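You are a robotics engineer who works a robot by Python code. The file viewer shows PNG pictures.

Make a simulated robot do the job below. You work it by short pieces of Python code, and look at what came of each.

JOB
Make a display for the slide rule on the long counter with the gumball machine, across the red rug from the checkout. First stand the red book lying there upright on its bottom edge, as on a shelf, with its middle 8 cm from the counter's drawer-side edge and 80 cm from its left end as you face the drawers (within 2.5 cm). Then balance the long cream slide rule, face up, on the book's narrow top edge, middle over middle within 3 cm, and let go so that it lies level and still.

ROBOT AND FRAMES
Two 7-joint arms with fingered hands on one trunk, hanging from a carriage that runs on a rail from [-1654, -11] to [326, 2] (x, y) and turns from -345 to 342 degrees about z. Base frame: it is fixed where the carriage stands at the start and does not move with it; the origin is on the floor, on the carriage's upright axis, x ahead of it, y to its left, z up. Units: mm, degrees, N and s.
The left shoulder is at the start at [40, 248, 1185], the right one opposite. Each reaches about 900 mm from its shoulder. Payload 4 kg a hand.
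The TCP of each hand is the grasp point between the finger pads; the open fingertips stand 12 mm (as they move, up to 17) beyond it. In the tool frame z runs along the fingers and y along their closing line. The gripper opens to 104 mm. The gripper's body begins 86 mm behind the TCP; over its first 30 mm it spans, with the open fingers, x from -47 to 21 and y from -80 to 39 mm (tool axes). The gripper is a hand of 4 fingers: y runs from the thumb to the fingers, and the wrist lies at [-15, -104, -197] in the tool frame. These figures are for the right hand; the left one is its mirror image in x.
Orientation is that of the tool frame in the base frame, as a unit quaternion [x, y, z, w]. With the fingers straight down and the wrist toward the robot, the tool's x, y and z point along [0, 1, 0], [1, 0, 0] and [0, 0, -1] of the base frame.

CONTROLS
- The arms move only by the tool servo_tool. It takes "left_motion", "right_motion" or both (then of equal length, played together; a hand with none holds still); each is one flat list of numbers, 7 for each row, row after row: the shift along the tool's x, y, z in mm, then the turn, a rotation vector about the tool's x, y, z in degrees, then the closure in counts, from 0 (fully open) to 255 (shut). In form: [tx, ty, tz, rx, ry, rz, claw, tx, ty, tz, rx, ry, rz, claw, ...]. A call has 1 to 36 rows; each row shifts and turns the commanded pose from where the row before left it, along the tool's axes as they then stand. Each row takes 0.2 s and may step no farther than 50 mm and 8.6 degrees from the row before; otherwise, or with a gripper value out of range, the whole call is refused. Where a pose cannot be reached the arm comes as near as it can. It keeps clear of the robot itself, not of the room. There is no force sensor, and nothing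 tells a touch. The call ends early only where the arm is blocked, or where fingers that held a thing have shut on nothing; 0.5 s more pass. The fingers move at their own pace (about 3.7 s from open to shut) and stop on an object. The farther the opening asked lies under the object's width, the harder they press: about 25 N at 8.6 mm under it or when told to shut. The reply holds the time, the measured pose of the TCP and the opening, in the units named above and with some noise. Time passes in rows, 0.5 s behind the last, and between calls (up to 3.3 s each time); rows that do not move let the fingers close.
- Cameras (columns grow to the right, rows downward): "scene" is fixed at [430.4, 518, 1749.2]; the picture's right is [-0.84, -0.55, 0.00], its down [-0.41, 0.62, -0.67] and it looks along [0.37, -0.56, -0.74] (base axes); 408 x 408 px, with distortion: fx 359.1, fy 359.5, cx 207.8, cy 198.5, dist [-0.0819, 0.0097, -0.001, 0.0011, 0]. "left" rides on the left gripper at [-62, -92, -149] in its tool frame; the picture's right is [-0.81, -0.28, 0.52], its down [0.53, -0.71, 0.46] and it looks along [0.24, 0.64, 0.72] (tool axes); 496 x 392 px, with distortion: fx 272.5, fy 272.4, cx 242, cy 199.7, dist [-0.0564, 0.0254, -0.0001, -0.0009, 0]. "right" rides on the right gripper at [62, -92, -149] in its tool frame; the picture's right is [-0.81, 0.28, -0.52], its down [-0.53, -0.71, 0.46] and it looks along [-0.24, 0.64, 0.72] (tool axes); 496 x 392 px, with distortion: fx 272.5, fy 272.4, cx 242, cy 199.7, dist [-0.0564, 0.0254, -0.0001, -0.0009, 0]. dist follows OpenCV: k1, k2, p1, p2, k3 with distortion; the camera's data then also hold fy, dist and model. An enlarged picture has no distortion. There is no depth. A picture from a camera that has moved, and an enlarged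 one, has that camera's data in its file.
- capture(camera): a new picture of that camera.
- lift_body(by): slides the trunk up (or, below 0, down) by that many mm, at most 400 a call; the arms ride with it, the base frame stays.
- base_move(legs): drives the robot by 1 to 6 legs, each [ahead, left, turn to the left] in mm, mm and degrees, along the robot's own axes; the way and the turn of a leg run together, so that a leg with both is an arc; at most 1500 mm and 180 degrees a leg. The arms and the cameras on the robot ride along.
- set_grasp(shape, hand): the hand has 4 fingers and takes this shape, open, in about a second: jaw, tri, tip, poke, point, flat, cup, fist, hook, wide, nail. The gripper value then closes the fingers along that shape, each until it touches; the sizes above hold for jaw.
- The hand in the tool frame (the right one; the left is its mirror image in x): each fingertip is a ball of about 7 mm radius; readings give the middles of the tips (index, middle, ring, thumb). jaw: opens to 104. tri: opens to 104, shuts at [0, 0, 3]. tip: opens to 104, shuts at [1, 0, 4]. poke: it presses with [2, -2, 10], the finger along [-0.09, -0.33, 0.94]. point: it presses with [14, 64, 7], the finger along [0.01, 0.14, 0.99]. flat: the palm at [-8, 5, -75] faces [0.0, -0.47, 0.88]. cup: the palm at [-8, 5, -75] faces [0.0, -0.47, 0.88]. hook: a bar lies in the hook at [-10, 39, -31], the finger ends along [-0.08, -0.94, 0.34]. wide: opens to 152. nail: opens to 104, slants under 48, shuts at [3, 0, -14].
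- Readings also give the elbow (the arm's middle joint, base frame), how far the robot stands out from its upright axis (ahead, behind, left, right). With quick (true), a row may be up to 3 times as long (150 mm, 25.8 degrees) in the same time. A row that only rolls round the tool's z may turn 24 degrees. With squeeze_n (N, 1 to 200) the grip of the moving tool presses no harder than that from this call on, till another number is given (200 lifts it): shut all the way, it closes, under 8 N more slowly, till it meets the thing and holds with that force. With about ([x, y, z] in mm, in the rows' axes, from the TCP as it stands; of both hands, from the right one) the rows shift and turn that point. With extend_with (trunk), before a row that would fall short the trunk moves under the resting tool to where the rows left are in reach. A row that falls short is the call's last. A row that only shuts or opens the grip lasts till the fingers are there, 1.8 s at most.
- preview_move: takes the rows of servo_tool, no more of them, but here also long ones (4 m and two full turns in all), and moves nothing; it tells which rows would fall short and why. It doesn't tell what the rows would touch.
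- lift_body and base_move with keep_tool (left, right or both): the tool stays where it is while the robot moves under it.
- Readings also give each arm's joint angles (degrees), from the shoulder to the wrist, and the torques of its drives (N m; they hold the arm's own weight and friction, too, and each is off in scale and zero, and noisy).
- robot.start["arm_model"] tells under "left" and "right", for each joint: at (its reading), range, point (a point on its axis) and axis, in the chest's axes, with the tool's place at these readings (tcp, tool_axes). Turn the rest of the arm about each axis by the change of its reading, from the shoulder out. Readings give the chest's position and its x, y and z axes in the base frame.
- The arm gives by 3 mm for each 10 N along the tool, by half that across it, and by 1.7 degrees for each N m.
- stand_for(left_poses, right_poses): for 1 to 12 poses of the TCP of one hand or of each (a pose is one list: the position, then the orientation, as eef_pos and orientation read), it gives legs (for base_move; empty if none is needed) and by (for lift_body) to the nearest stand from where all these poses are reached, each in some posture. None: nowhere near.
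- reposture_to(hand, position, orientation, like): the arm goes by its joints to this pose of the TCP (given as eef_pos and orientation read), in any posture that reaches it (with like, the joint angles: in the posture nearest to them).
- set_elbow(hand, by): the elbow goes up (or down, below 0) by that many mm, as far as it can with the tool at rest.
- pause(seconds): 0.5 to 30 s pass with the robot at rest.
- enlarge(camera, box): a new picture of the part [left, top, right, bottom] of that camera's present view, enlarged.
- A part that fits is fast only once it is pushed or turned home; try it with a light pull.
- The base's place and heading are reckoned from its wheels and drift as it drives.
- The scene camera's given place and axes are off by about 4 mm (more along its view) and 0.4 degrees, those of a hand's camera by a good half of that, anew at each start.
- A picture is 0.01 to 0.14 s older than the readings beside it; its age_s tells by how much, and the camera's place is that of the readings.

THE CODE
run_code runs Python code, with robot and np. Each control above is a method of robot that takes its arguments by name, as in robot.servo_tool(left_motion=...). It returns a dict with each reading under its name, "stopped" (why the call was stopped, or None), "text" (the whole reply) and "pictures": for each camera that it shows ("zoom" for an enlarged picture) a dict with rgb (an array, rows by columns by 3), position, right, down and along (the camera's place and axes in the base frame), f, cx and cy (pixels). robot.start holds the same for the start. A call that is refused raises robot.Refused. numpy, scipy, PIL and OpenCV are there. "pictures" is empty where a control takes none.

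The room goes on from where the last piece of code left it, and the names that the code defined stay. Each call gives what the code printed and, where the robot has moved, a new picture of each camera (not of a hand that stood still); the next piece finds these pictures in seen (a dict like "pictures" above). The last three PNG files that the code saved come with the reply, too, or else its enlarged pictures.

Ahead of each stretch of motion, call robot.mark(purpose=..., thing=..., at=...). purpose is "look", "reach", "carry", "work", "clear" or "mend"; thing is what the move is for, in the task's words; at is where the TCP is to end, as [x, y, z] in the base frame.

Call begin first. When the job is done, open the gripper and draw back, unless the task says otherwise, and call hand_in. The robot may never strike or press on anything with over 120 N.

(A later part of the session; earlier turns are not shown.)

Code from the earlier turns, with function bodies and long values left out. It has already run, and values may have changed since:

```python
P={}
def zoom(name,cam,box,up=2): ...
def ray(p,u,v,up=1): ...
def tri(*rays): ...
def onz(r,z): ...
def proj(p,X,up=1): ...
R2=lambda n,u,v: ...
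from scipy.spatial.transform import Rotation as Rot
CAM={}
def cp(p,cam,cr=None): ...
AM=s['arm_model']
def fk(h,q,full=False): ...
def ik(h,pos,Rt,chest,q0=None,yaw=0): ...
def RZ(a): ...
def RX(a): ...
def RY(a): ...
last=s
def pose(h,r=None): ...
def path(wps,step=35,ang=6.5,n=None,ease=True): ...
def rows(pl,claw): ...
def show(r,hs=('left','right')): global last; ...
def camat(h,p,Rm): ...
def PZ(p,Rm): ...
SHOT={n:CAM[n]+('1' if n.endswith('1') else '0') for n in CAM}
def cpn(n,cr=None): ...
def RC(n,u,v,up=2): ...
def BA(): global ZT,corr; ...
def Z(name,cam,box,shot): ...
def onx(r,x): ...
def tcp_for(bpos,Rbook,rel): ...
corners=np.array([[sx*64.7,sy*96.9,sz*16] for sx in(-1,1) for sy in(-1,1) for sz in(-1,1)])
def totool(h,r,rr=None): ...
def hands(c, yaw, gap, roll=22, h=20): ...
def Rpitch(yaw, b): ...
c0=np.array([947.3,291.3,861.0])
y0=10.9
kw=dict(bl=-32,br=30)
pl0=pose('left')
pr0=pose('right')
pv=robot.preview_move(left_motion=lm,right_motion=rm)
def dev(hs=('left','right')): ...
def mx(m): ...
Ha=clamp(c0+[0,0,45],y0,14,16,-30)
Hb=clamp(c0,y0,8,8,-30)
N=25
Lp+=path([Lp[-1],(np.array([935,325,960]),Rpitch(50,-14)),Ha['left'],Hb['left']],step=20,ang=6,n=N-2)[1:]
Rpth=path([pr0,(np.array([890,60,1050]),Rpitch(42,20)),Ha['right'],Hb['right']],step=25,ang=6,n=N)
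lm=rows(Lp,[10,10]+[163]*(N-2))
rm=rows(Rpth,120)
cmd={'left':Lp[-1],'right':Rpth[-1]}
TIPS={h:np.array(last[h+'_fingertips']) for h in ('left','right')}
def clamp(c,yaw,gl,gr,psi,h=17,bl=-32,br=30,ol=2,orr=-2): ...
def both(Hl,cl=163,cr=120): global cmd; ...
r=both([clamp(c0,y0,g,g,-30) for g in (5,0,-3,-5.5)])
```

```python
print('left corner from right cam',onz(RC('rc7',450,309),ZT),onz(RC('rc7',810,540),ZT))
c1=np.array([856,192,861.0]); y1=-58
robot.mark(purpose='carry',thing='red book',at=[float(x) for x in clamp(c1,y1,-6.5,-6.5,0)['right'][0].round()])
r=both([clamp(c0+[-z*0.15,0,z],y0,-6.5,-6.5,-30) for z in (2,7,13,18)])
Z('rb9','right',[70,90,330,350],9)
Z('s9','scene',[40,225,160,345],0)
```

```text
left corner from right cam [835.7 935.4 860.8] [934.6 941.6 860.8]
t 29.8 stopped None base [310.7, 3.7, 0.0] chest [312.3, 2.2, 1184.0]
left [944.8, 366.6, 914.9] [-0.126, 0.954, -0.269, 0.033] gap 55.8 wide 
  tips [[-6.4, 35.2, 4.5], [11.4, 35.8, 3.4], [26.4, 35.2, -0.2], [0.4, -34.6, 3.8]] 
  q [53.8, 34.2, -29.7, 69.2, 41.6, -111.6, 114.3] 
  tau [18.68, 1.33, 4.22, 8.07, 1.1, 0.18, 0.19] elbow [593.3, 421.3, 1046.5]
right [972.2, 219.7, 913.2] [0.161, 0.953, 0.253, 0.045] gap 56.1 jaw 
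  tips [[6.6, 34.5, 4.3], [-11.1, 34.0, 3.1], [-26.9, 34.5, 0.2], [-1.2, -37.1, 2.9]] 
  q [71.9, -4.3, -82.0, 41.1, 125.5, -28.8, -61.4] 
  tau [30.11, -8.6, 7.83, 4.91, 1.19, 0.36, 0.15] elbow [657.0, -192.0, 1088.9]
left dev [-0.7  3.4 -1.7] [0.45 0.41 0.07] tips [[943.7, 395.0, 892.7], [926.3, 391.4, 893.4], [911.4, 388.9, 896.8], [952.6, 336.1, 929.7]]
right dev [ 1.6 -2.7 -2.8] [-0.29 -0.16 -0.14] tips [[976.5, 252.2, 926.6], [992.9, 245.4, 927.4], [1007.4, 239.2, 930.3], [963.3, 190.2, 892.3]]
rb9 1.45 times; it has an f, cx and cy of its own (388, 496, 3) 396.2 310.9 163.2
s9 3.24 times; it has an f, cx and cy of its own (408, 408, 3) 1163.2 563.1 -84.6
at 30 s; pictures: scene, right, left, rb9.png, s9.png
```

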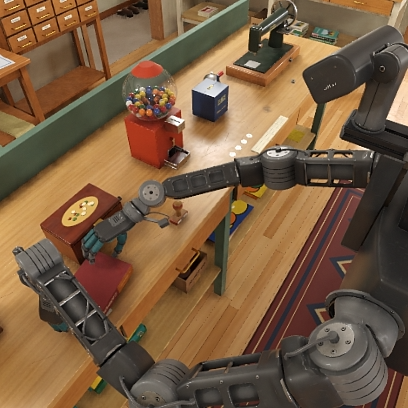

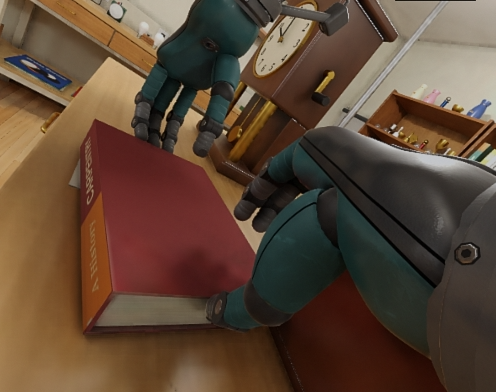

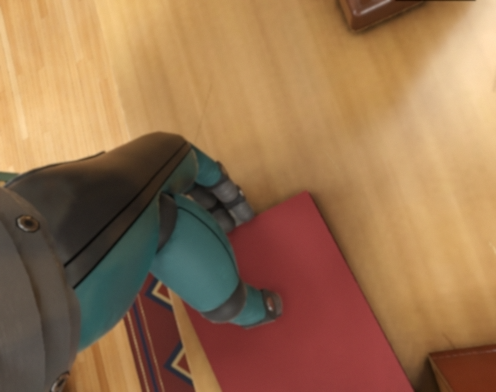

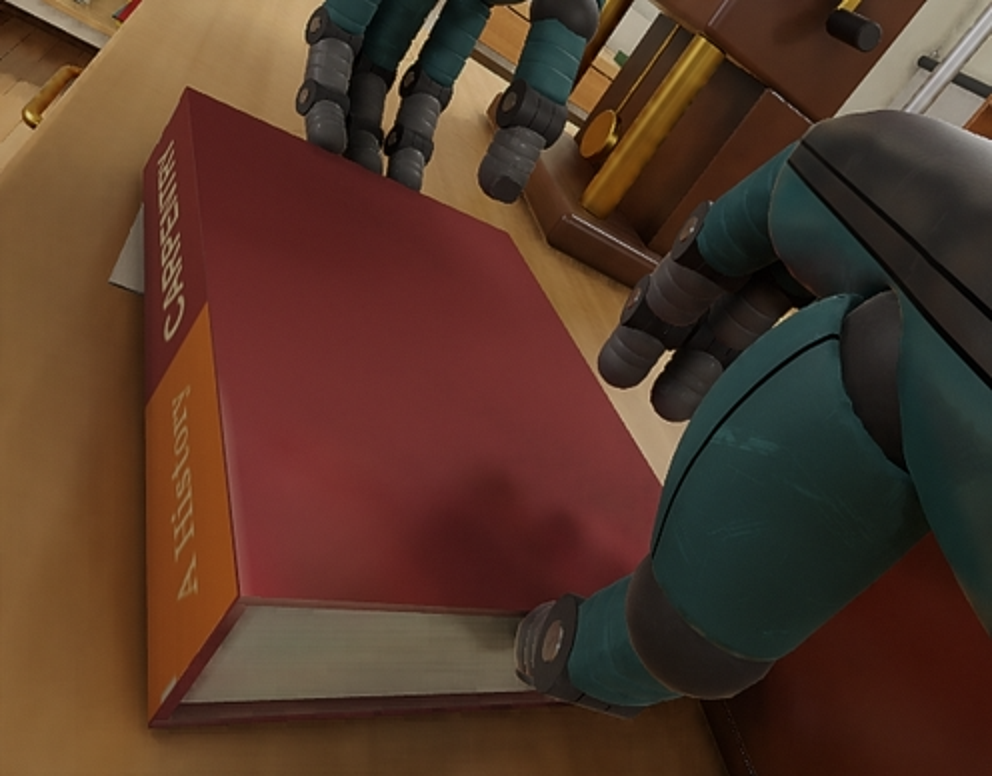

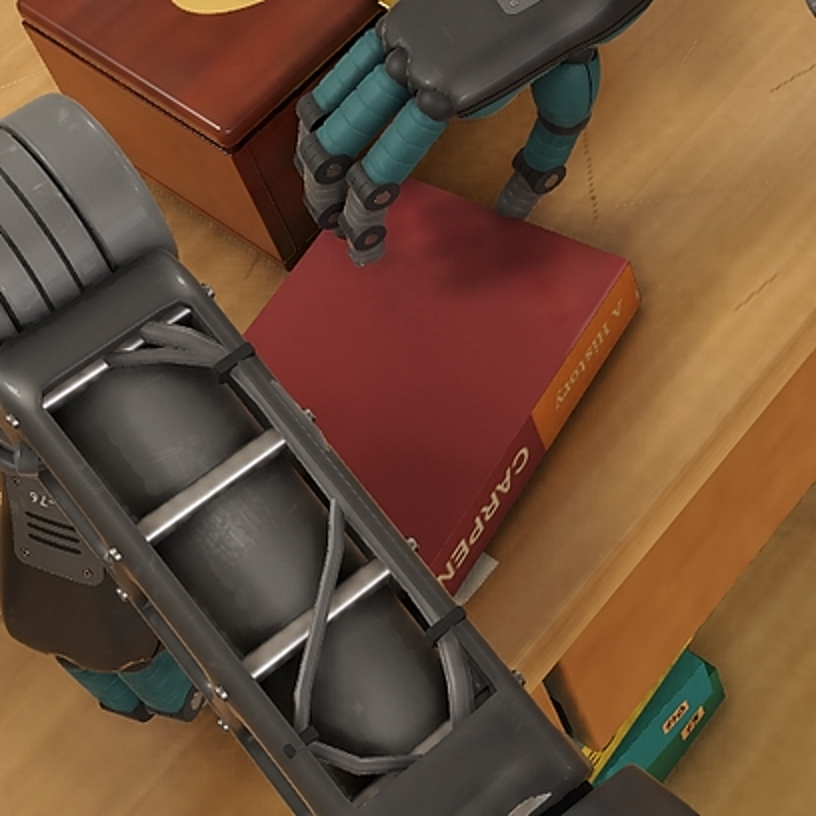

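```python
def chain(h,q):
    m=AM[h]; Rm=np.eye(3); t=np.zeros(3); pts=[];axs=[];Rs=[]
    for a,p,ax,qq in zip(m['at'],m['point'],m['axis'],q):
        p=np.array(p); ax=np.array(ax); ax=ax/np.linalg.norm(ax)
        pts.append(Rm@p+t); axs.append(Rm@ax)
        Rj=Rot.from_rotvec(ax*np.radians(qq-a)).as_matrix()
        t=t+Rm@(p-Rj@p); Rm=Rm@Rj
    return np.array(pts)/1000,np.array(axs),(Rm@np.array(m['tcp'])+t)/1000,Rm@np.array(m['tool_axes']).T
def JT(h,q,loc=(0,0,0)):
    pts,axs,tcp,Rt=chain(h,q); x=tcp+Rt@np.array(loc)/1000
    return np.array([np.cross(a,x-p) for p,a in zip(pts,axs)])
def Greg(h,q):
    pts,axs,tcp,Rt=chain(h,q); cols=[]
    for x,nj in ((pts[3],3),(pts[5],5),(tcp,7)):
        cols.append([np.cross(a,x-p)[2] if i<nj else 0 for i,(p,a) in enumerate(zip(pts,axs))])
    return np.array(cols).T
free={'left':[([48.8,24.3,-21.5,115.7,29.8,-115.1,32.0],[15.0,1.3,3.15,4.3,-0.24,0.46,0.16]),([57.1,34.2,-34.9,100.1,24.5,-107.7,30.7],[17.34,1.46,5.33,4.23,-0.44,0.45,0.24]),([53.1,35.7,-30.3,68.2,42.6,-109.1,109.0],[17.73,3.89,4.02,6.34,-0.19,-0.13,0.23])],
'right':[([67.7,43.4,-35.3,125.7,59.2,-115.2,55.1],[20.0,2.6,6.5,-0.2,-0.58,0.37,-0.13]),([65.2,-3.5,-68.4,42.8,109.1,-33.3,-58.8],[29.07,-3.34,5.05,4.65,0.33,0.41,-0.1])]}
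GM={}
for h in free:
    A_=np.vstack([Greg(h,q) for q,t in free[h]]); b_=np.concatenate([t for q,t in free[h]])
    GM[h]=np.linalg.lstsq(A_,b_,rcond=None)[0]; print(h,GM[h].round(1),(A_@GM[h]-b_).round(2))
def force(h,q=None,tau=None,loc=(0,0,0)):
    q=q or last[h+'_joint angles']; tau=tau or last[h+'_joint torques']
    w=1/np.array([.9,.7,.5,.5,.15,.15,.1]); res=np.array(tau)-Greg(h,q)@GM[h]
    F=np.linalg.lstsq(JT(h,q,loc)*w[:,None],res*w,rcond=None)[0]
    return F.round(1),(res-JT(h,q,loc)@F).round(2)
for n,h,q,t,loc in [('L wide rest','left',[39.3,34.7,-38.0,93.9,17.9,-84.2,38.2],[9.04,3.09,1.84,2.8,0.16,0.25,0.31],(0,0,-25)),
 ('L wide shut','left',[39.4,34.7,-38.0,93.9,17.8,-84.3,38.1],[11.67,2.45,2.65,3.71,-0.1,0.18,0.26],(0,0,-25)),
 ('L wide slip','left',[40.9,34.9,-37.3,95.2,18.8,-86.9,37.2],[14.67,3.71,5.28,6.35,-0.21,-0.06,0.14],(0,0,0)),
 ('L8','left',[52.9,33.8,-30.2,67.6,41.2,-109.3,113.9],[17.88,1.93,3.74,7.05,0.46,0.13,0.06],(11,30,5)),
 ('L9','left',None,None,(11,30,5)),
 ('R8','right',[67.0,-7.0,-71.8,36.9,115.6,-32.4,-63.3],[28.06,-7.06,4.4,4.87,0.64,0.21,0.11],(0,-31,5)),
 ('R9','right',None,None,(0,-31,5))]:
    print(n,*force(h,q,t,loc))
print('B',tri(RC('rb9',240,597),RC('s9',628,261)),'B0',tri(RC('rb9',149,727),RC('s9',641,298)),'O',tri(RC('rb9',206,303),RC('s9',532,413)),'O0',tri(RC('rb9',146,408),RC('s9',547,450)))
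print('C',onz(RC('rb9',188,87),893),'D',onz(RC('rb9',509,233),893),'paper',tri(RC('rb9',108,281),RC('s9',498,561)))
print('before: C',onz(RC('rb8',202,45),893),'B',onz(RC('rb8',284,541),893))
```

```text
left [24.6 11.8  8.6] [ 0.03  0.1   1.58 -1.04 -0.14  0.35 -0.08 -0.74  0.86  1.03 -0.76 -0.29
  0.09 -0.24 -0.15  0.37  1.63 -1.47  0.27  0.29 -0.22]
right [52.8 22.5  0.2] [-0.05  1.25  0.38 -0.36  0.57 -0.36  0.13 -0.43 -0.27  1.01 -0.32 -0.31
 -0.39  0.1 ]
L wide rest [  2.2  -1.5 -11.8] [-0.26  0.91 -0.97  0.7  -0.14 -0.02  0.29]
L wide shut [ 0.5 -1.4 -7.8] [ 0.53  0.11 -1.19  0.43 -0.21 -0.08  0.25]
L wide slip [-4.7 -1.3  0.9] [-0.24  1.02 -0.69  0.61 -0.07  0.    0.16]
L8 [-0.4 -2.7  0.3] [ 0.07 -0.4  -1.55  1.42 -0.22 -0.05  0.07]
L9 [-0.7 -5.1  2.5] [-0.33  0.37 -1.39  1.48 -0.11 -0.02  0.23]
R8 [ 1.1  6.4 -2.3] [ 0.48  0.42 -0.92 -0.43  0.28  0.07  0.03]
R9 [0.5 8.5 1.7] [-0.23  0.02 -0.23 -0.64  0.29 -0.01 -0.07]
B (array([900.7, 185. , 892.7]), [0.5, 0.5]) B0 (array([900.3, 183.9, 861.2]), [0.1, 0.1]) O (array([886. , 260.3, 892.6]), [0.9, 0.9]) O0 (array([885.9, 260.1, 860.9]), [0.9, 0.9])
C [866.7 379.  893. ] D [995.5 400.5 893. ] paper (array([869.2, 306.7, 859.8]), [0.6, 0.6])
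before: C [867.3 379.9 893. ] B [903.4 184.7 893. ]
at 30 s; pictures: none, as the robot has not moved
```

```python
c0=np.array([946.3,292.3,861.0]); y0=10.8
robot.mark(purpose='mend',thing='red book',at=[float(x) for x in clamp(c0,y0,-14,-12,-30)['right'][0].round()])
r=both([clamp(c0+[0,0,14],y0,0,0,-30),clamp(c0+[0,0,6],y0,2,2,-30),clamp(c0+[0,0,0],y0,1,1,-30),clamp(c0,y0,-4,-4,-30),clamp(c0,y0,-9,-8,-30),clamp(c0+[0,0,1],y0,-14,-12,-30)])
print(force('left',loc=(11,30,5)),force('right',loc=(0,-31,5)))
Z('rb10','right',[70,90,330,350],10)
```

```text
t 31.5 stopped None base [310.7, 3.7, 0.0] chest [312.1, 1.6, 1184.3]
left [949.5, 366.3, 900.4] [-0.127, 0.955, -0.264, 0.034] gap 58.9 wide 
  tips [[-5.5, 37.5, 3.9], [10.8, 38.5, 3.5], [26.8, 37.7, 0.3], [0.4, -34.6, 3.8]] 
  q [53.1, 33.3, -30.1, 68.0, 40.4, -110.1, 114.2] 
  tau [16.91, -4.53, 2.41, 8.45, 2.6, 0.75, 0.11] elbow [592.7, 415.2, 1037.7]
right [974.5, 224.0, 900.1] [0.161, 0.953, 0.253, 0.044] gap 60.4 jaw 
  tips [[6.6, 34.5, 4.3], [-11.1, 34.0, 3.1], [-26.9, 34.5, 0.2], [-2.9, -41.1, 3.2]] 
  q [70.1, -7.2, -79.5, 36.1, 125.2, -30.2, -65.1] 
  tau [26.0, -10.76, 4.64, 5.35, 1.02, -0.02, 0.32] elbow [653.3, -175.9, 1078.5]
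left dev [0.8 9.5 0.8] [1.04 0.4  0.32] tips [[946.9, 396.9, 877.8], [930.9, 393.6, 877.7], [915.2, 390.4, 880.8], [957.4, 335.7, 914.9]]
right dev [ 3.4 -4.8  1.1] [-0.27 -0.05 -0.01] tips [[978.8, 256.5, 913.5], [995.2, 249.7, 914.3], [1009.8, 243.5, 917.1], [966.1, 190.8, 876.9]]
(array([  0.7, -12.1,  -2.3]), array([ 0.21, -0.34, -1.53,  1.25, -0.18, -0.05,  0.18])) (array([ 0.7, 12.5, -5. ]), array([-0.02,  0.15, -0.66, -0.81,  0.31,  0.08,  0.1 ]))
rb10 1.45 times; it has an f, cx and cy of its own (388, 496, 3) 396.2 310.9 163.2
at 32 s; pictures: scene, right, left, rb10.png
```

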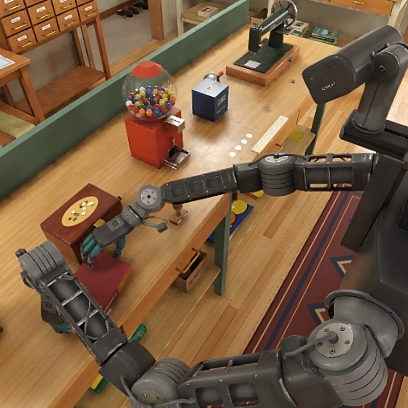

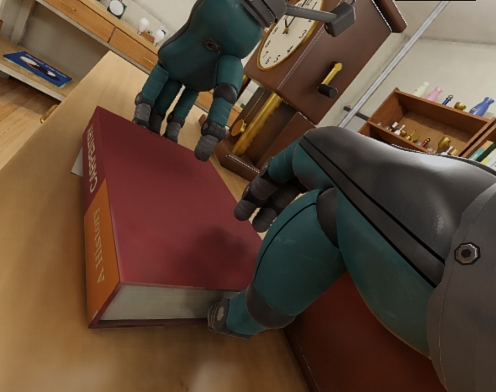

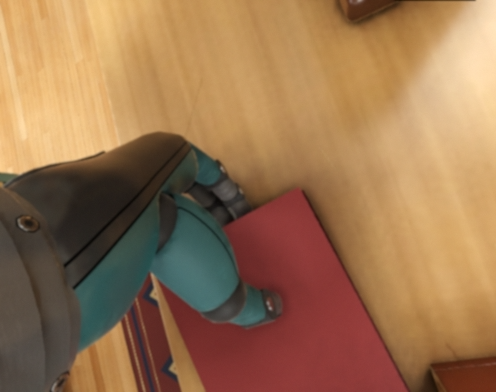

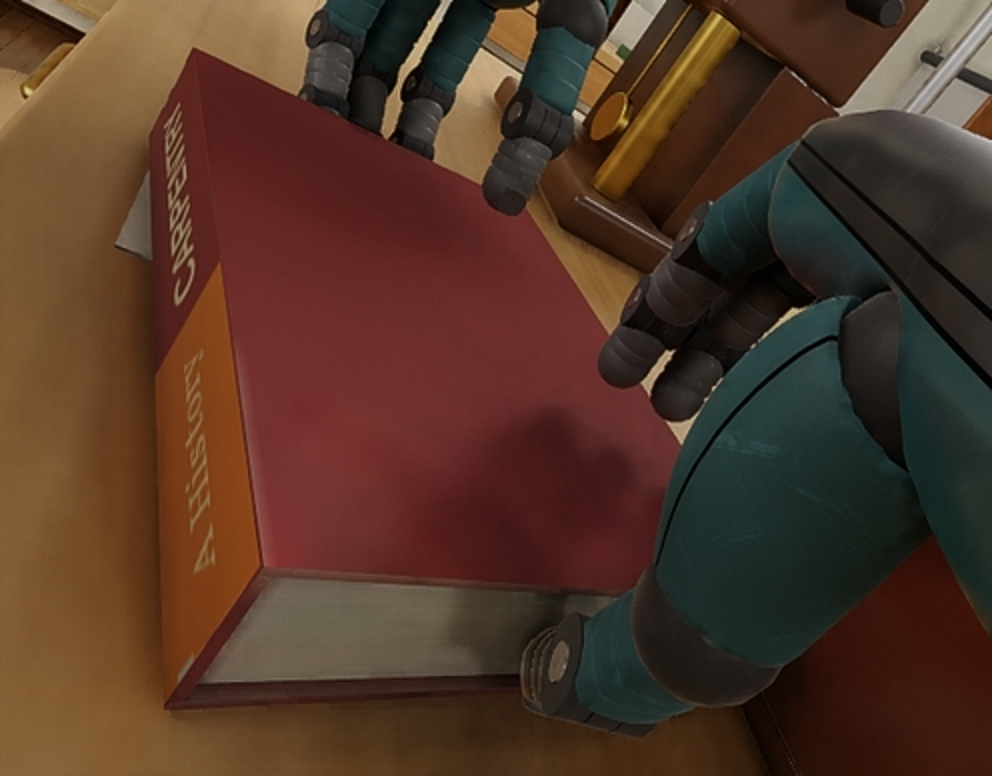

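```python
robot.mark(purpose='carry',thing='red book',at=[float(x) for x in clamp(c1,y1,-16,-14,0)['right'][0].round()])
r=both([clamp(c0+[-z*0.15,0,z],y0,-16,-14,-30) for z in (3,7,12,16)])
print(force('left',loc=(11,30,5)),force('right',loc=(0,-31,5)))
Z('rb11','right',[70,90,330,350],11)
Z('s11','scene',[40,225,160,345],0)
```

```text
t 32.8 stopped None base [310.7, 3.7, 0.0] chest [312.0, 1.4, 1185.6]
left [945.9, 363.1, 913.2] [-0.126, 0.955, -0.265, 0.034] gap 56.8 wide 
  tips [[-5.5, 35.0, 3.8], [12.2, 36.6, 3.6], [28.4, 35.6, 0.1], [0.4, -34.6, 3.8]] 
  q [53.7, 33.5, -29.7, 69.3, 40.6, -112.0, 114.6] 
  tau [20.26, -5.11, 3.88, 10.18, 3.27, 1.04, 0.08] elbow [593.3, 420.0, 1042.6]
right [972.8, 220.9, 909.6] [0.162, 0.954, 0.248, 0.046] gap 59.5 jaw 
  tips [[6.6, 34.5, 4.3], [-11.1, 34.0, 3.1], [-26.9, 34.5, 0.2], [-0.4, -42.0, 2.9]] 
  q [71.5, -5.3, -81.2, 39.8, 123.5, -29.2, -60.7] 
  tau [30.44, -17.99, 8.52, 9.31, 2.42, 0.33, 0.67] elbow [659.0, -187.1, 1087.6]
left dev [-0.8  8.2 -1.4] [0.94 0.36 0.2 ] tips [[943.9, 391.6, 891.9], [926.4, 388.4, 891.3], [910.5, 385.2, 894.8], [953.7, 332.5, 927.8]]
right dev [ 4.5 -9.9 -4.4] [-0.88 -0.14 -0.19] tips [[977.2, 253.5, 922.6], [993.5, 246.7, 923.6], [1008.1, 240.5, 926.5], [961.6, 187.5, 886.6]]
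(array([  1.2, -15. ,   3.6]), array([ 0.04,  0.5 , -1.2 ,  1.  , -0.05, -0.01,  0.17])) (array([-0.9, 20.4,  2.2]), array([ 0.32, -0.45, -0.35, -1.14,  0.24, -0.  ,  0.04]))
rb11 1.45 times; it has an f, cx and cy of its own (388, 496, 3) 396.2 310.9 163.2
s11 3.24 times; it has an f, cx and cy of its own (408, 408, 3) 1163.2 563.1 -84.6
at 33 s; pictures: scene, right, left, rb11.png, s11.png
```

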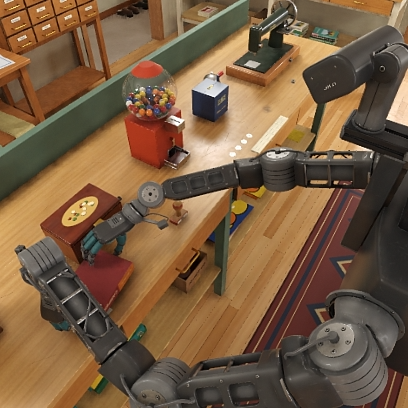

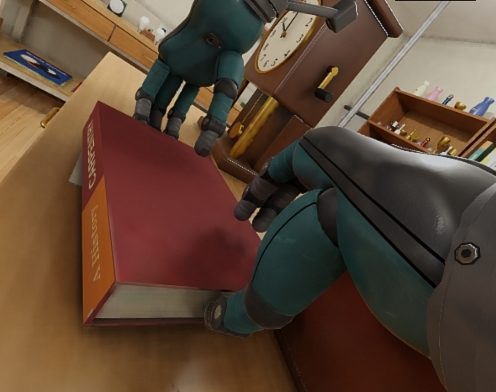

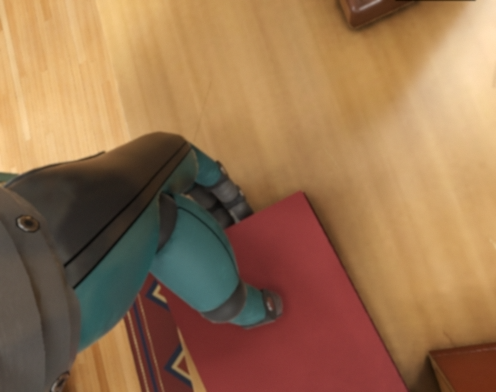

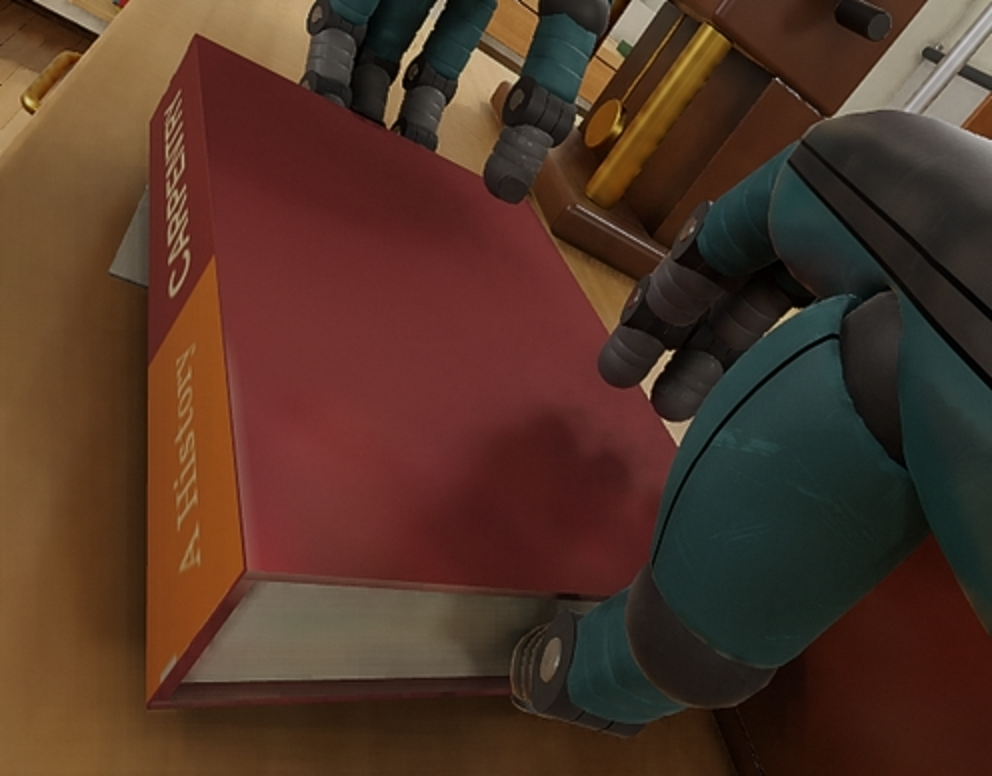

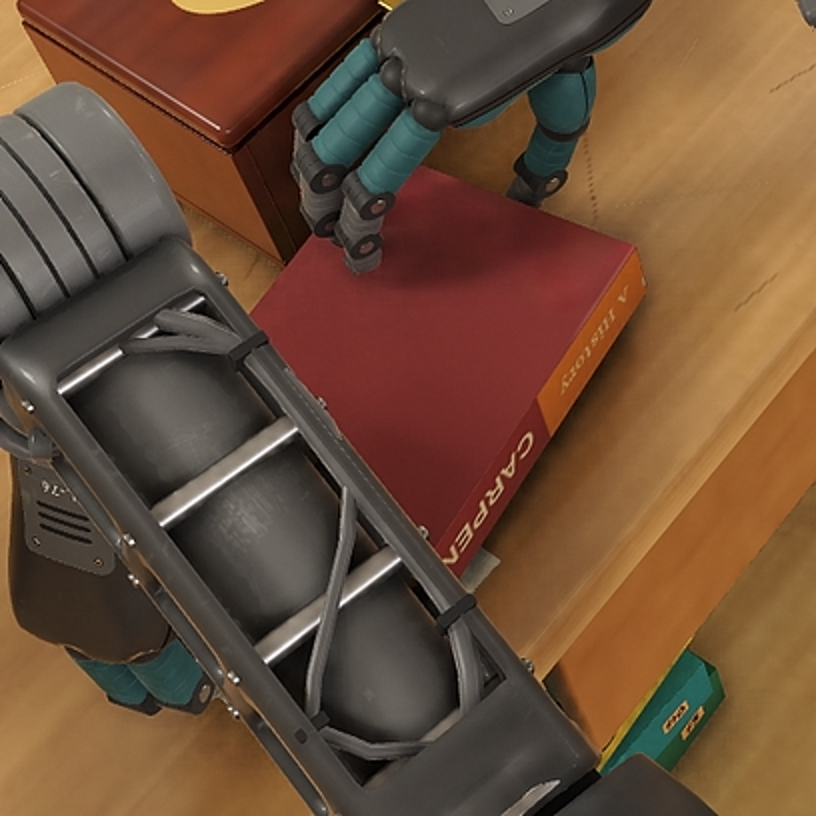

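```python
c1=np.array([858,196,861.0]); y1=-68
cs=c0+[-2.4,0,16]; ce=c1+[0,0,18]
n=14; u=np.linspace(0,1,n+1)[1:]; a=0.2; v=1/(1-a); u=np.where(u<a,v*u*u/(2*a),np.where(u>1-a,1-v*(1-u)**2/(2*a),v*(u-a/2)))
Hl=[]
for t in u:
    tx=1-(1-t)**1.6
    c=cs+(ce-cs)*[tx,t,tx]; yw=y0+(y1-y0)*t
    H=clamp(c,yw,-16+2*t,-14+3*t,-30+35*t); Hl.append(H)
    cs_=(RZ(yw)@corners.T).T+c
    hp=np.array([H['left'][0]+H['left'][1]@np.array(x) for x in [(-24,45,-85),(47,45,-85),(-15,58,-35),(42,58,-35)]]+[H['right'][0]+H['right'][1]@np.array(x) for x in [(-47,40,-68),(-42,58,-35)]])
    def dbox(p): return np.hypot(np.maximum(1042-p[:,0],0),np.maximum(p[:,1]-255,0)).min().round(0)
    print(c.round(0),round(yw),'book-box',dbox(cs_),'hand-box',dbox(hp))
lm=rows([cmd['left']]+[H['left'] for H in Hl],163); rm=rows([cmd['right']]+[H['right'] for H in Hl],120); print(mx(lm),mx(rm))
print(robot.preview_move(left_motion=lm,right_motion=rm)['text'])
ax=RZ(y1)@np.array([0,1,0.]); pp=np.array(c1)+[0,0,16]-ax*47
print(robot.preview_move(right_motion=rm+rows([Hl[-1]['right'],(pp-ax*55,Rpitch(y1+95,70)),(pp,Rpitch(y1+95,88)),(np.array([860,150,990]),Rpitch(20,45)),(np.array([914,149,1005]),Rpitch(0,0))],120))['text'])
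```

```text
[942. 291. 877.] 10 book-box 20.0 hand-box 27.0
[935. 286. 877.] 6 book-box 33.0 hand-box 38.0
[925. 279. 877.] 0 book-box 53.0 hand-box 55.0
[914. 270. 878.] -7 book-box 76.0 hand-box 75.0
[904. 261. 878.] -15 book-box 98.0 hand-box 94.0
[895. 253. 878.] -22 book-box 82.0 hand-box 112.0
[886. 244. 878.] -29 book-box 68.0 hand-box 116.0
[879. 236. 879.] -36 book-box 58.0 hand-box 96.0
[872. 227. 879.] -43 book-box 57.0 hand-box 74.0
[866. 218. 879.] -50 book-box 60.0 hand-box 54.0
[862. 210. 879.] -57 book-box 64.0 hand-box 40.0
[859. 202. 879.] -63 book-box 67.0 hand-box 37.0
[858. 198. 879.] -67 book-box 69.0 hand-box 35.0
[858. 196. 879.] -68 book-box 70.0 hand-box 35.0
(14, np.float64(15.7), np.float64(7.04)) (14, np.float64(22.0), np.float64(3.91))
every row is in reach
left fingertips at the last pose, as now bent (base frame): [[950.0, 214.0, 895.0], [944.0, 229.0, 894.0], [938.0, 245.0, 898.0], [895.0, 193.0, 933.0]]
right fingertips at the last pose, as now bent (base frame): [[822.0, 195.0, 929.0], [829.0, 180.0, 930.0], [836.0, 165.0, 933.0], [767.0, 160.0, 893.0]]
every row is in reach
right fingertips at the last pose, as now bent (base frame): [[948.0, 154.0, 1000.0], [948.0, 137.0, 1001.0], [949.0, 121.0, 1004.0], [874.0, 148.0, 1001.0]]
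at 33 s; pictures: scene
```

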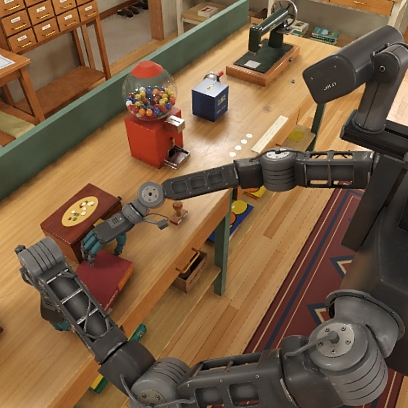

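```python
robot.mark(purpose='carry',thing='red book',at=[float(x) for x in (Hl[-1]['right'][0]-[0,0,18]).round()])
r=both(Hl)
print(force('left',loc=(11,30,5)),force('right',loc=(0,-31,5)))
Z('rb12','right',[70,90,400,392],12)
Z('s12','scene',[60,210,210,360],0)
```

```text
t 36.8 stopped None base [310.7, 3.7, 0.0] chest [312.0, 1.4, 1185.4]
left [929.7, 211.4, 917.2] [0.514, 0.816, -0.225, -0.142] gap 55.1 wide 
  tips [[-5.3, 34.1, 3.8], [11.5, 35.0, 4.1], [28.1, 34.1, 0.1], [0.4, -34.6, 3.8]] 
  q [60.2, 26.5, -45.3, 72.3, 48.8, -103.7, 53.8] 
  tau [14.09, -3.73, 2.76, 8.25, 3.73, -2.93, 0.11] elbow [623.2, 375.7, 1053.0]
right [789.4, 174.3, 911.3] [0.503, 0.828, 0.211, 0.129] gap 55.6 jaw 
  tips [[6.6, 34.5, 4.3], [-11.1, 34.0, 3.1], [-26.9, 34.5, 0.2], [0.6, -39.8, 2.2]] 
  q [40.1, 7.3, -71.9, 107.2, -10.9, -69.5, 56.5] 
  tau [27.43, -6.42, 14.06, 3.61, -3.91, 1.91, -0.07] elbow [571.4, -257.8, 943.5]
left dev [7.9 5.2 0.6] [ 0.52 -1.03 -0.42] tips [[956.6, 218.4, 896.5], [949.9, 233.8, 895.7], [943.9, 249.4, 899.6], [901.0, 198.1, 931.7]]
right dev [-7.4 -1.7 -4.7] [-0.69  1.17  0.42] tips [[815.1, 195.1, 924.1], [822.3, 178.9, 924.9], [828.7, 164.4, 927.7], [759.1, 159.2, 890.3]]
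(array([-18.2,  -8. ,   1.5]), array([ 0.01,  0.59, -1.12,  1.42, -0.11, -0.01,  0.19])) (array([22.3,  9.3,  6.1]), array([ 0.64, -0.7 , -0.93, -0.13, -0.13,  0.04, -0.18]))
rb12 1.25 times; it has an f, cx and cy of its own (388, 496, 3) 339.9 256.4 140.0
s12 2.62 times; it has an f, cx and cy of its own (408, 408, 3) 942.5 401.8 -30.3
at 37 s; pictures: scene, right, left, rb12.png, s12.png
```

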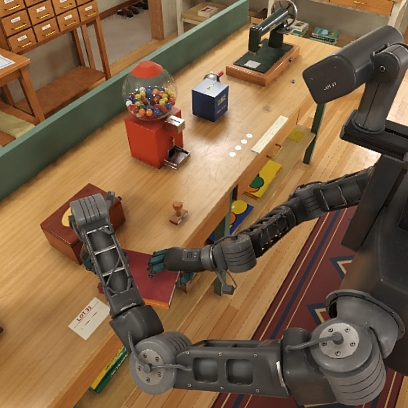

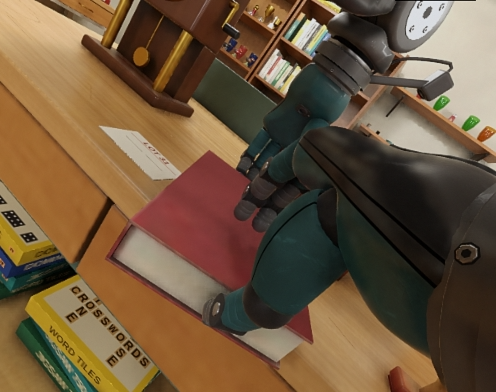

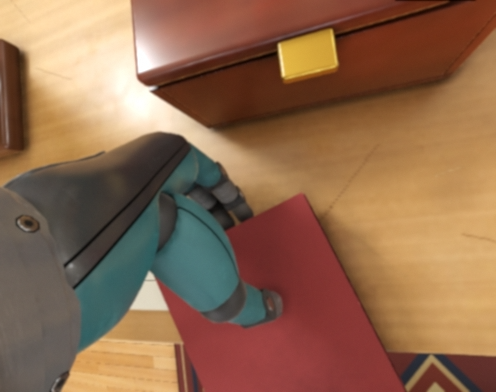

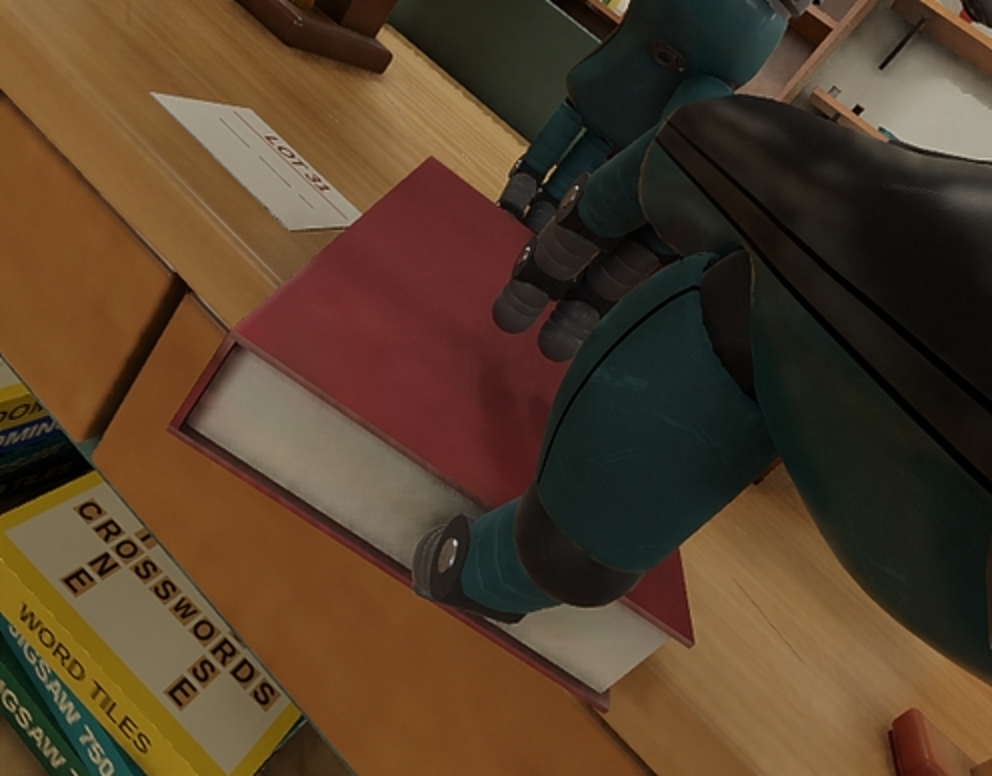

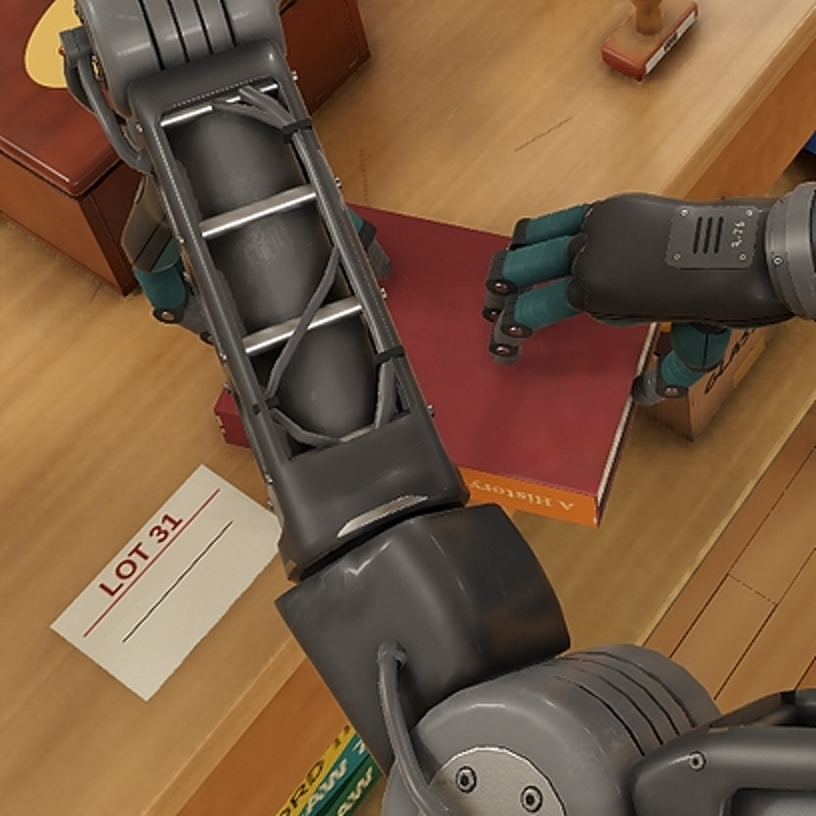

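```python
Bn=tri(RC('rb12',232,330),RC('s12',596,495));B0n=tri(RC('rb12',167,430),RC('s12',598,527));Cn=tri(RC('rb12',431,156),RC('s12',214,411))
print(Bn,B0n,Cn)
An=onz(RC('rb12',696,646),Bn[0][2]); print('A',An,np.linalg.norm(An-Bn[0]))
d=(Cn[0]-Bn[0]); d/=np.linalg.norm(d); w=np.array([d[1],-d[0],0])
print('centre',(Bn[0]+Cn[0])/2+w*64.7,'heading',np.degrees(np.arctan2(d[1],d[0])))
print('edge',onz(RC('s12',143,816),ZT),onz(RC('s12',655,190),ZT),onz(RC('rb12',280,287),ZT),onz(RC('rb12',10,40),ZT))
P['l12']=seen['left'];CAM['l12']='left';SHOT['l12']='left12'
print('edge from left cam',onz(RC('l12',392,352,1),ZT),onz(RC('l12',494,356,1),ZT),onz(RC('l12',110,339,1),ZT),'D',onz(RC('l12',303,193,1),Cn[0][2]))
```

```text
(array([738.1, 226.1, 907.8]), [0.2, 0.2]) (array([739.4, 227.3, 874.5]), [0.3, 0.3]) (array([918.8, 294.5, 913.7]), [1.0, 1.0])
A [780.7 105.9 907.8] 127.52568368763995
centre [851.34406393 199.81816736 910.75      ] heading 20.733054879060408
edge [831.  442.7 860.8] [839.6  44.5 860.8] [833.3 274.9 860.8] [819.7 428.1 860.8]
edge from left cam [835.5 122.6 860.8] [835.9  57.9 860.8] [834.4 396.  860.8] D [962.8 172.2 913.7]
at 37 s; pictures: none, as the robot has not moved
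```

```python
c2=c1+[6,0,0]
def HH(c,zl,zr,gl,gr,psi=5): return {'left':clamp(np.array(c)+[0,0,zl],y1,gl,gr,psi)['left'],'right':clamp(np.array(c)+[0,0,zr],y1,gl,gr,psi)['right']}
Hl=[HH(c1+[3,0,0],12,14,-14,-11),HH(c2,4,7,-14,-11),HH(c2,-1,3,-13,-10),HH(c2,-3,1,-11,-9),HH(c2,-3,1,-5,-4),HH(c2,-2,1,1,2),HH(c2,0,1,8,9)]
r=both(Hl)
print(force('left',loc=(11,30,5)),force('right',loc=(0,-31,5)))
Z('rb13','right',[70,90,400,392],13)
Z('s13','scene',[60,210,210,360],0)
```

```text
t 38.7 stopped None base [310.7, 3.8, 0.0] chest [311.8, 1.8, 1186.4]
left [949.6, 214.3, 898.6] [0.511, 0.814, -0.232, -0.148] gap 50.5 wide 
  tips [[-6.1, 34.0, 4.2], [11.1, 20.6, 1.4], [26.8, 34.6, 0.2], [0.4, -34.6, 3.8]] 
  q [62.0, 23.2, -46.2, 62.8, 47.8, -100.0, 49.9] 
  tau [18.92, -1.21, 4.15, 6.49, 0.59, -0.54, 0.29] elbow [633.0, 357.4, 1061.2]
right [782.3, 167.9, 897.1] [0.505, 0.824, 0.218, 0.133] gap 45.5 jaw 
  tips [[6.6, 34.5, 4.3], [-11.1, 34.0, 3.1], [-26.9, 34.5, 0.2], [0.0, -21.3, 1.7]] 
  q [38.1, 9.2, -73.4, 108.2, -14.2, -68.3, 58.9] 
  tau [19.52, -7.05, 7.54, 5.6, -1.46, 0.67, -0.09] elbow [560.1, -270.1, 933.5]
left dev [ 1.4 -0.1 -0. ] [ 0.22  0.06 -0.3 ] tips [[976.2, 220.4, 877.0], [959.8, 231.6, 886.6], [964.3, 251.2, 880.2], [921.2, 201.0, 913.7]]
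right dev [-2.  -0.6 -1.9] [-0.13  0.38  0.01] tips [[807.9, 188.4, 910.4], [815.0, 172.1, 911.2], [821.3, 157.6, 913.9], [766.5, 159.9, 885.1]]
(array([-2.9, -1.9,  0.7]), array([ 0.2 , -0.86, -1.45,  1.45, -0.29, -0.1 ,  0.29])) (array([6.2, 3.3, 2.5]), array([-0.47, -1.49, -1.43, -0.27, -0.33, -0.02, -0.18]))
rb13 1.25 times; it has an f, cx and cy of its own (388, 496, 3) 339.9 256.4 140.0
s13 2.62 times; it has an f, cx and cy of its own (408, 408, 3) 942.5 401.8 -30.3
at 39 s; pictures: scene, right, left, rb13.png, s13.png
```

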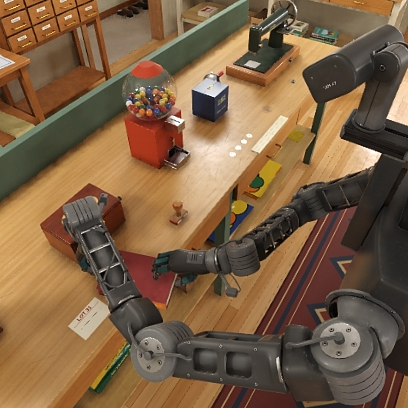

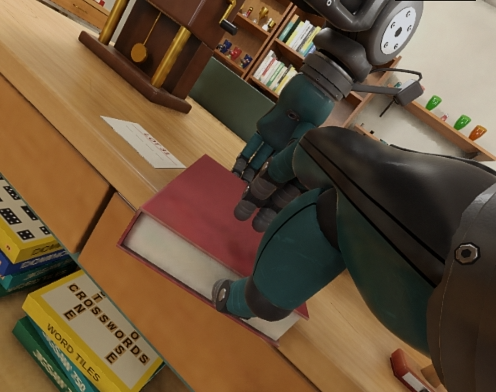

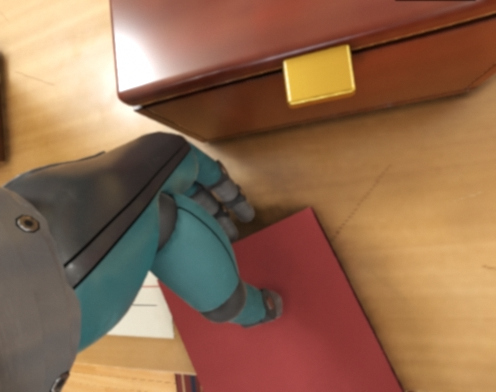

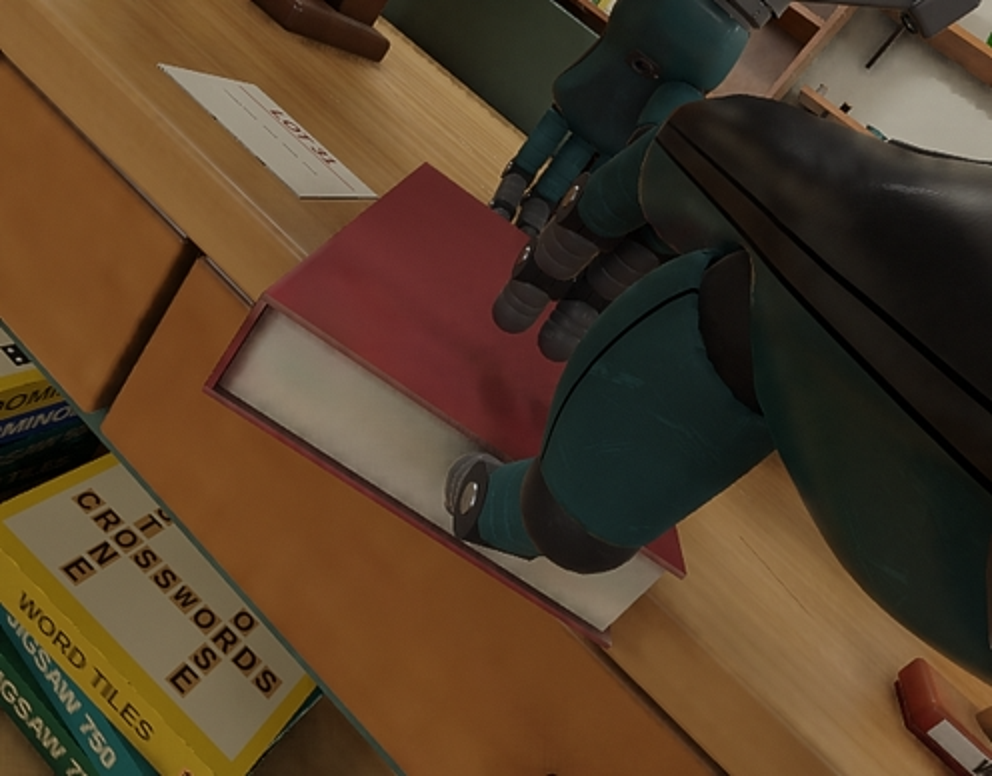

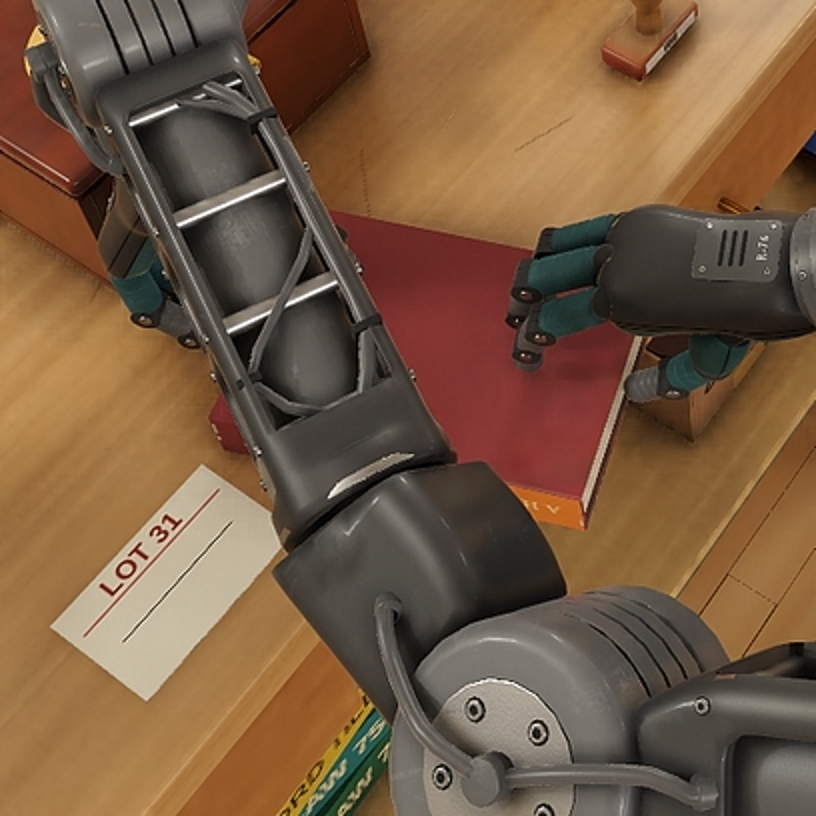

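```python
restL=(np.array([760,480,1060]),Rpitch(5,10))
robot.mark(purpose='clear',thing='red book',at=[760,480,1060])
r=robot.servo_tool(left_motion=[0,0,0,0,0,0,140],right_motion=[0,0,0,0,0,0,85]); show(r); dev()
print(force('left',loc=(11,30,5)),force('right',loc=(0,-31,5)))
Z('rb14','right',[70,90,400,392],14)
Z('s14','scene',[60,210,210,360],0)
```

```text
t 40.0 stopped None base [310.7, 3.7, 0.0] chest [311.9, 1.8, 1186.3]
left [949.2, 214.2, 898.7] [0.509, 0.815, -0.235, -0.149] gap 69.1 wide 
  tips [[-6.0, 40.8, 3.8], [11.7, 41.7, 3.2], [26.7, 42.1, 0.7], [-0.3, -42.4, 3.5]] 
  q [62.0, 23.2, -46.2, 62.8, 47.9, -100.2, 50.0] 
  tau [19.08, 1.27, 4.95, 6.19, 0.03, 0.0, 0.21] elbow [633.0, 357.4, 1061.2]
right [784.3, 167.5, 899.7] [0.507, 0.823, 0.22, 0.135] gap 65.6 jaw 
  tips [[5.6, 41.6, 4.3], [-10.3, 42.0, 3.8], [-26.8, 41.6, 0.0], [-0.8, -41.4, 3.1]] 
  q [38.2, 9.2, -73.3, 108.2, -14.4, -68.3, 58.9] 
  tau [17.32, -5.53, 6.0, 5.89, -0.86, 0.47, -0.06] elbow [560.8, -268.4, 937.1]
left dev [ 1.  -0.2  0.1] [ 0.06  0.36 -0.03] tips [[981.0, 223.1, 873.7], [974.2, 239.5, 873.8], [969.1, 253.7, 875.7], [915.5, 197.4, 918.4]]
right dev [ 0.  -1.   0.7] [-0.    0.11 -0.26] tips [[815.9, 189.7, 916.7], [823.1, 175.5, 917.3], [828.6, 159.8, 920.4], [754.0, 151.3, 876.4]]
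(array([ 0.1, -0. ,  0.7]), array([-0.51,  0.3 , -1.04,  1.61, -0.15, -0.03,  0.2 ])) (array([3.1, 2.1, 0.8]), array([-1.07, -0.32, -1.47,  0.06, -0.36,  0.07, -0.13]))
rb14 1.25 times; it has an f, cx and cy of its own (388, 496, 3) 339.9 256.4 140.0
s14 2.62 times; it has an f, cx and cy of its own (408, 408, 3) 942.5 401.8 -30.3
at 40 s; pictures: scene, right, left, rb14.png, s14.png
```

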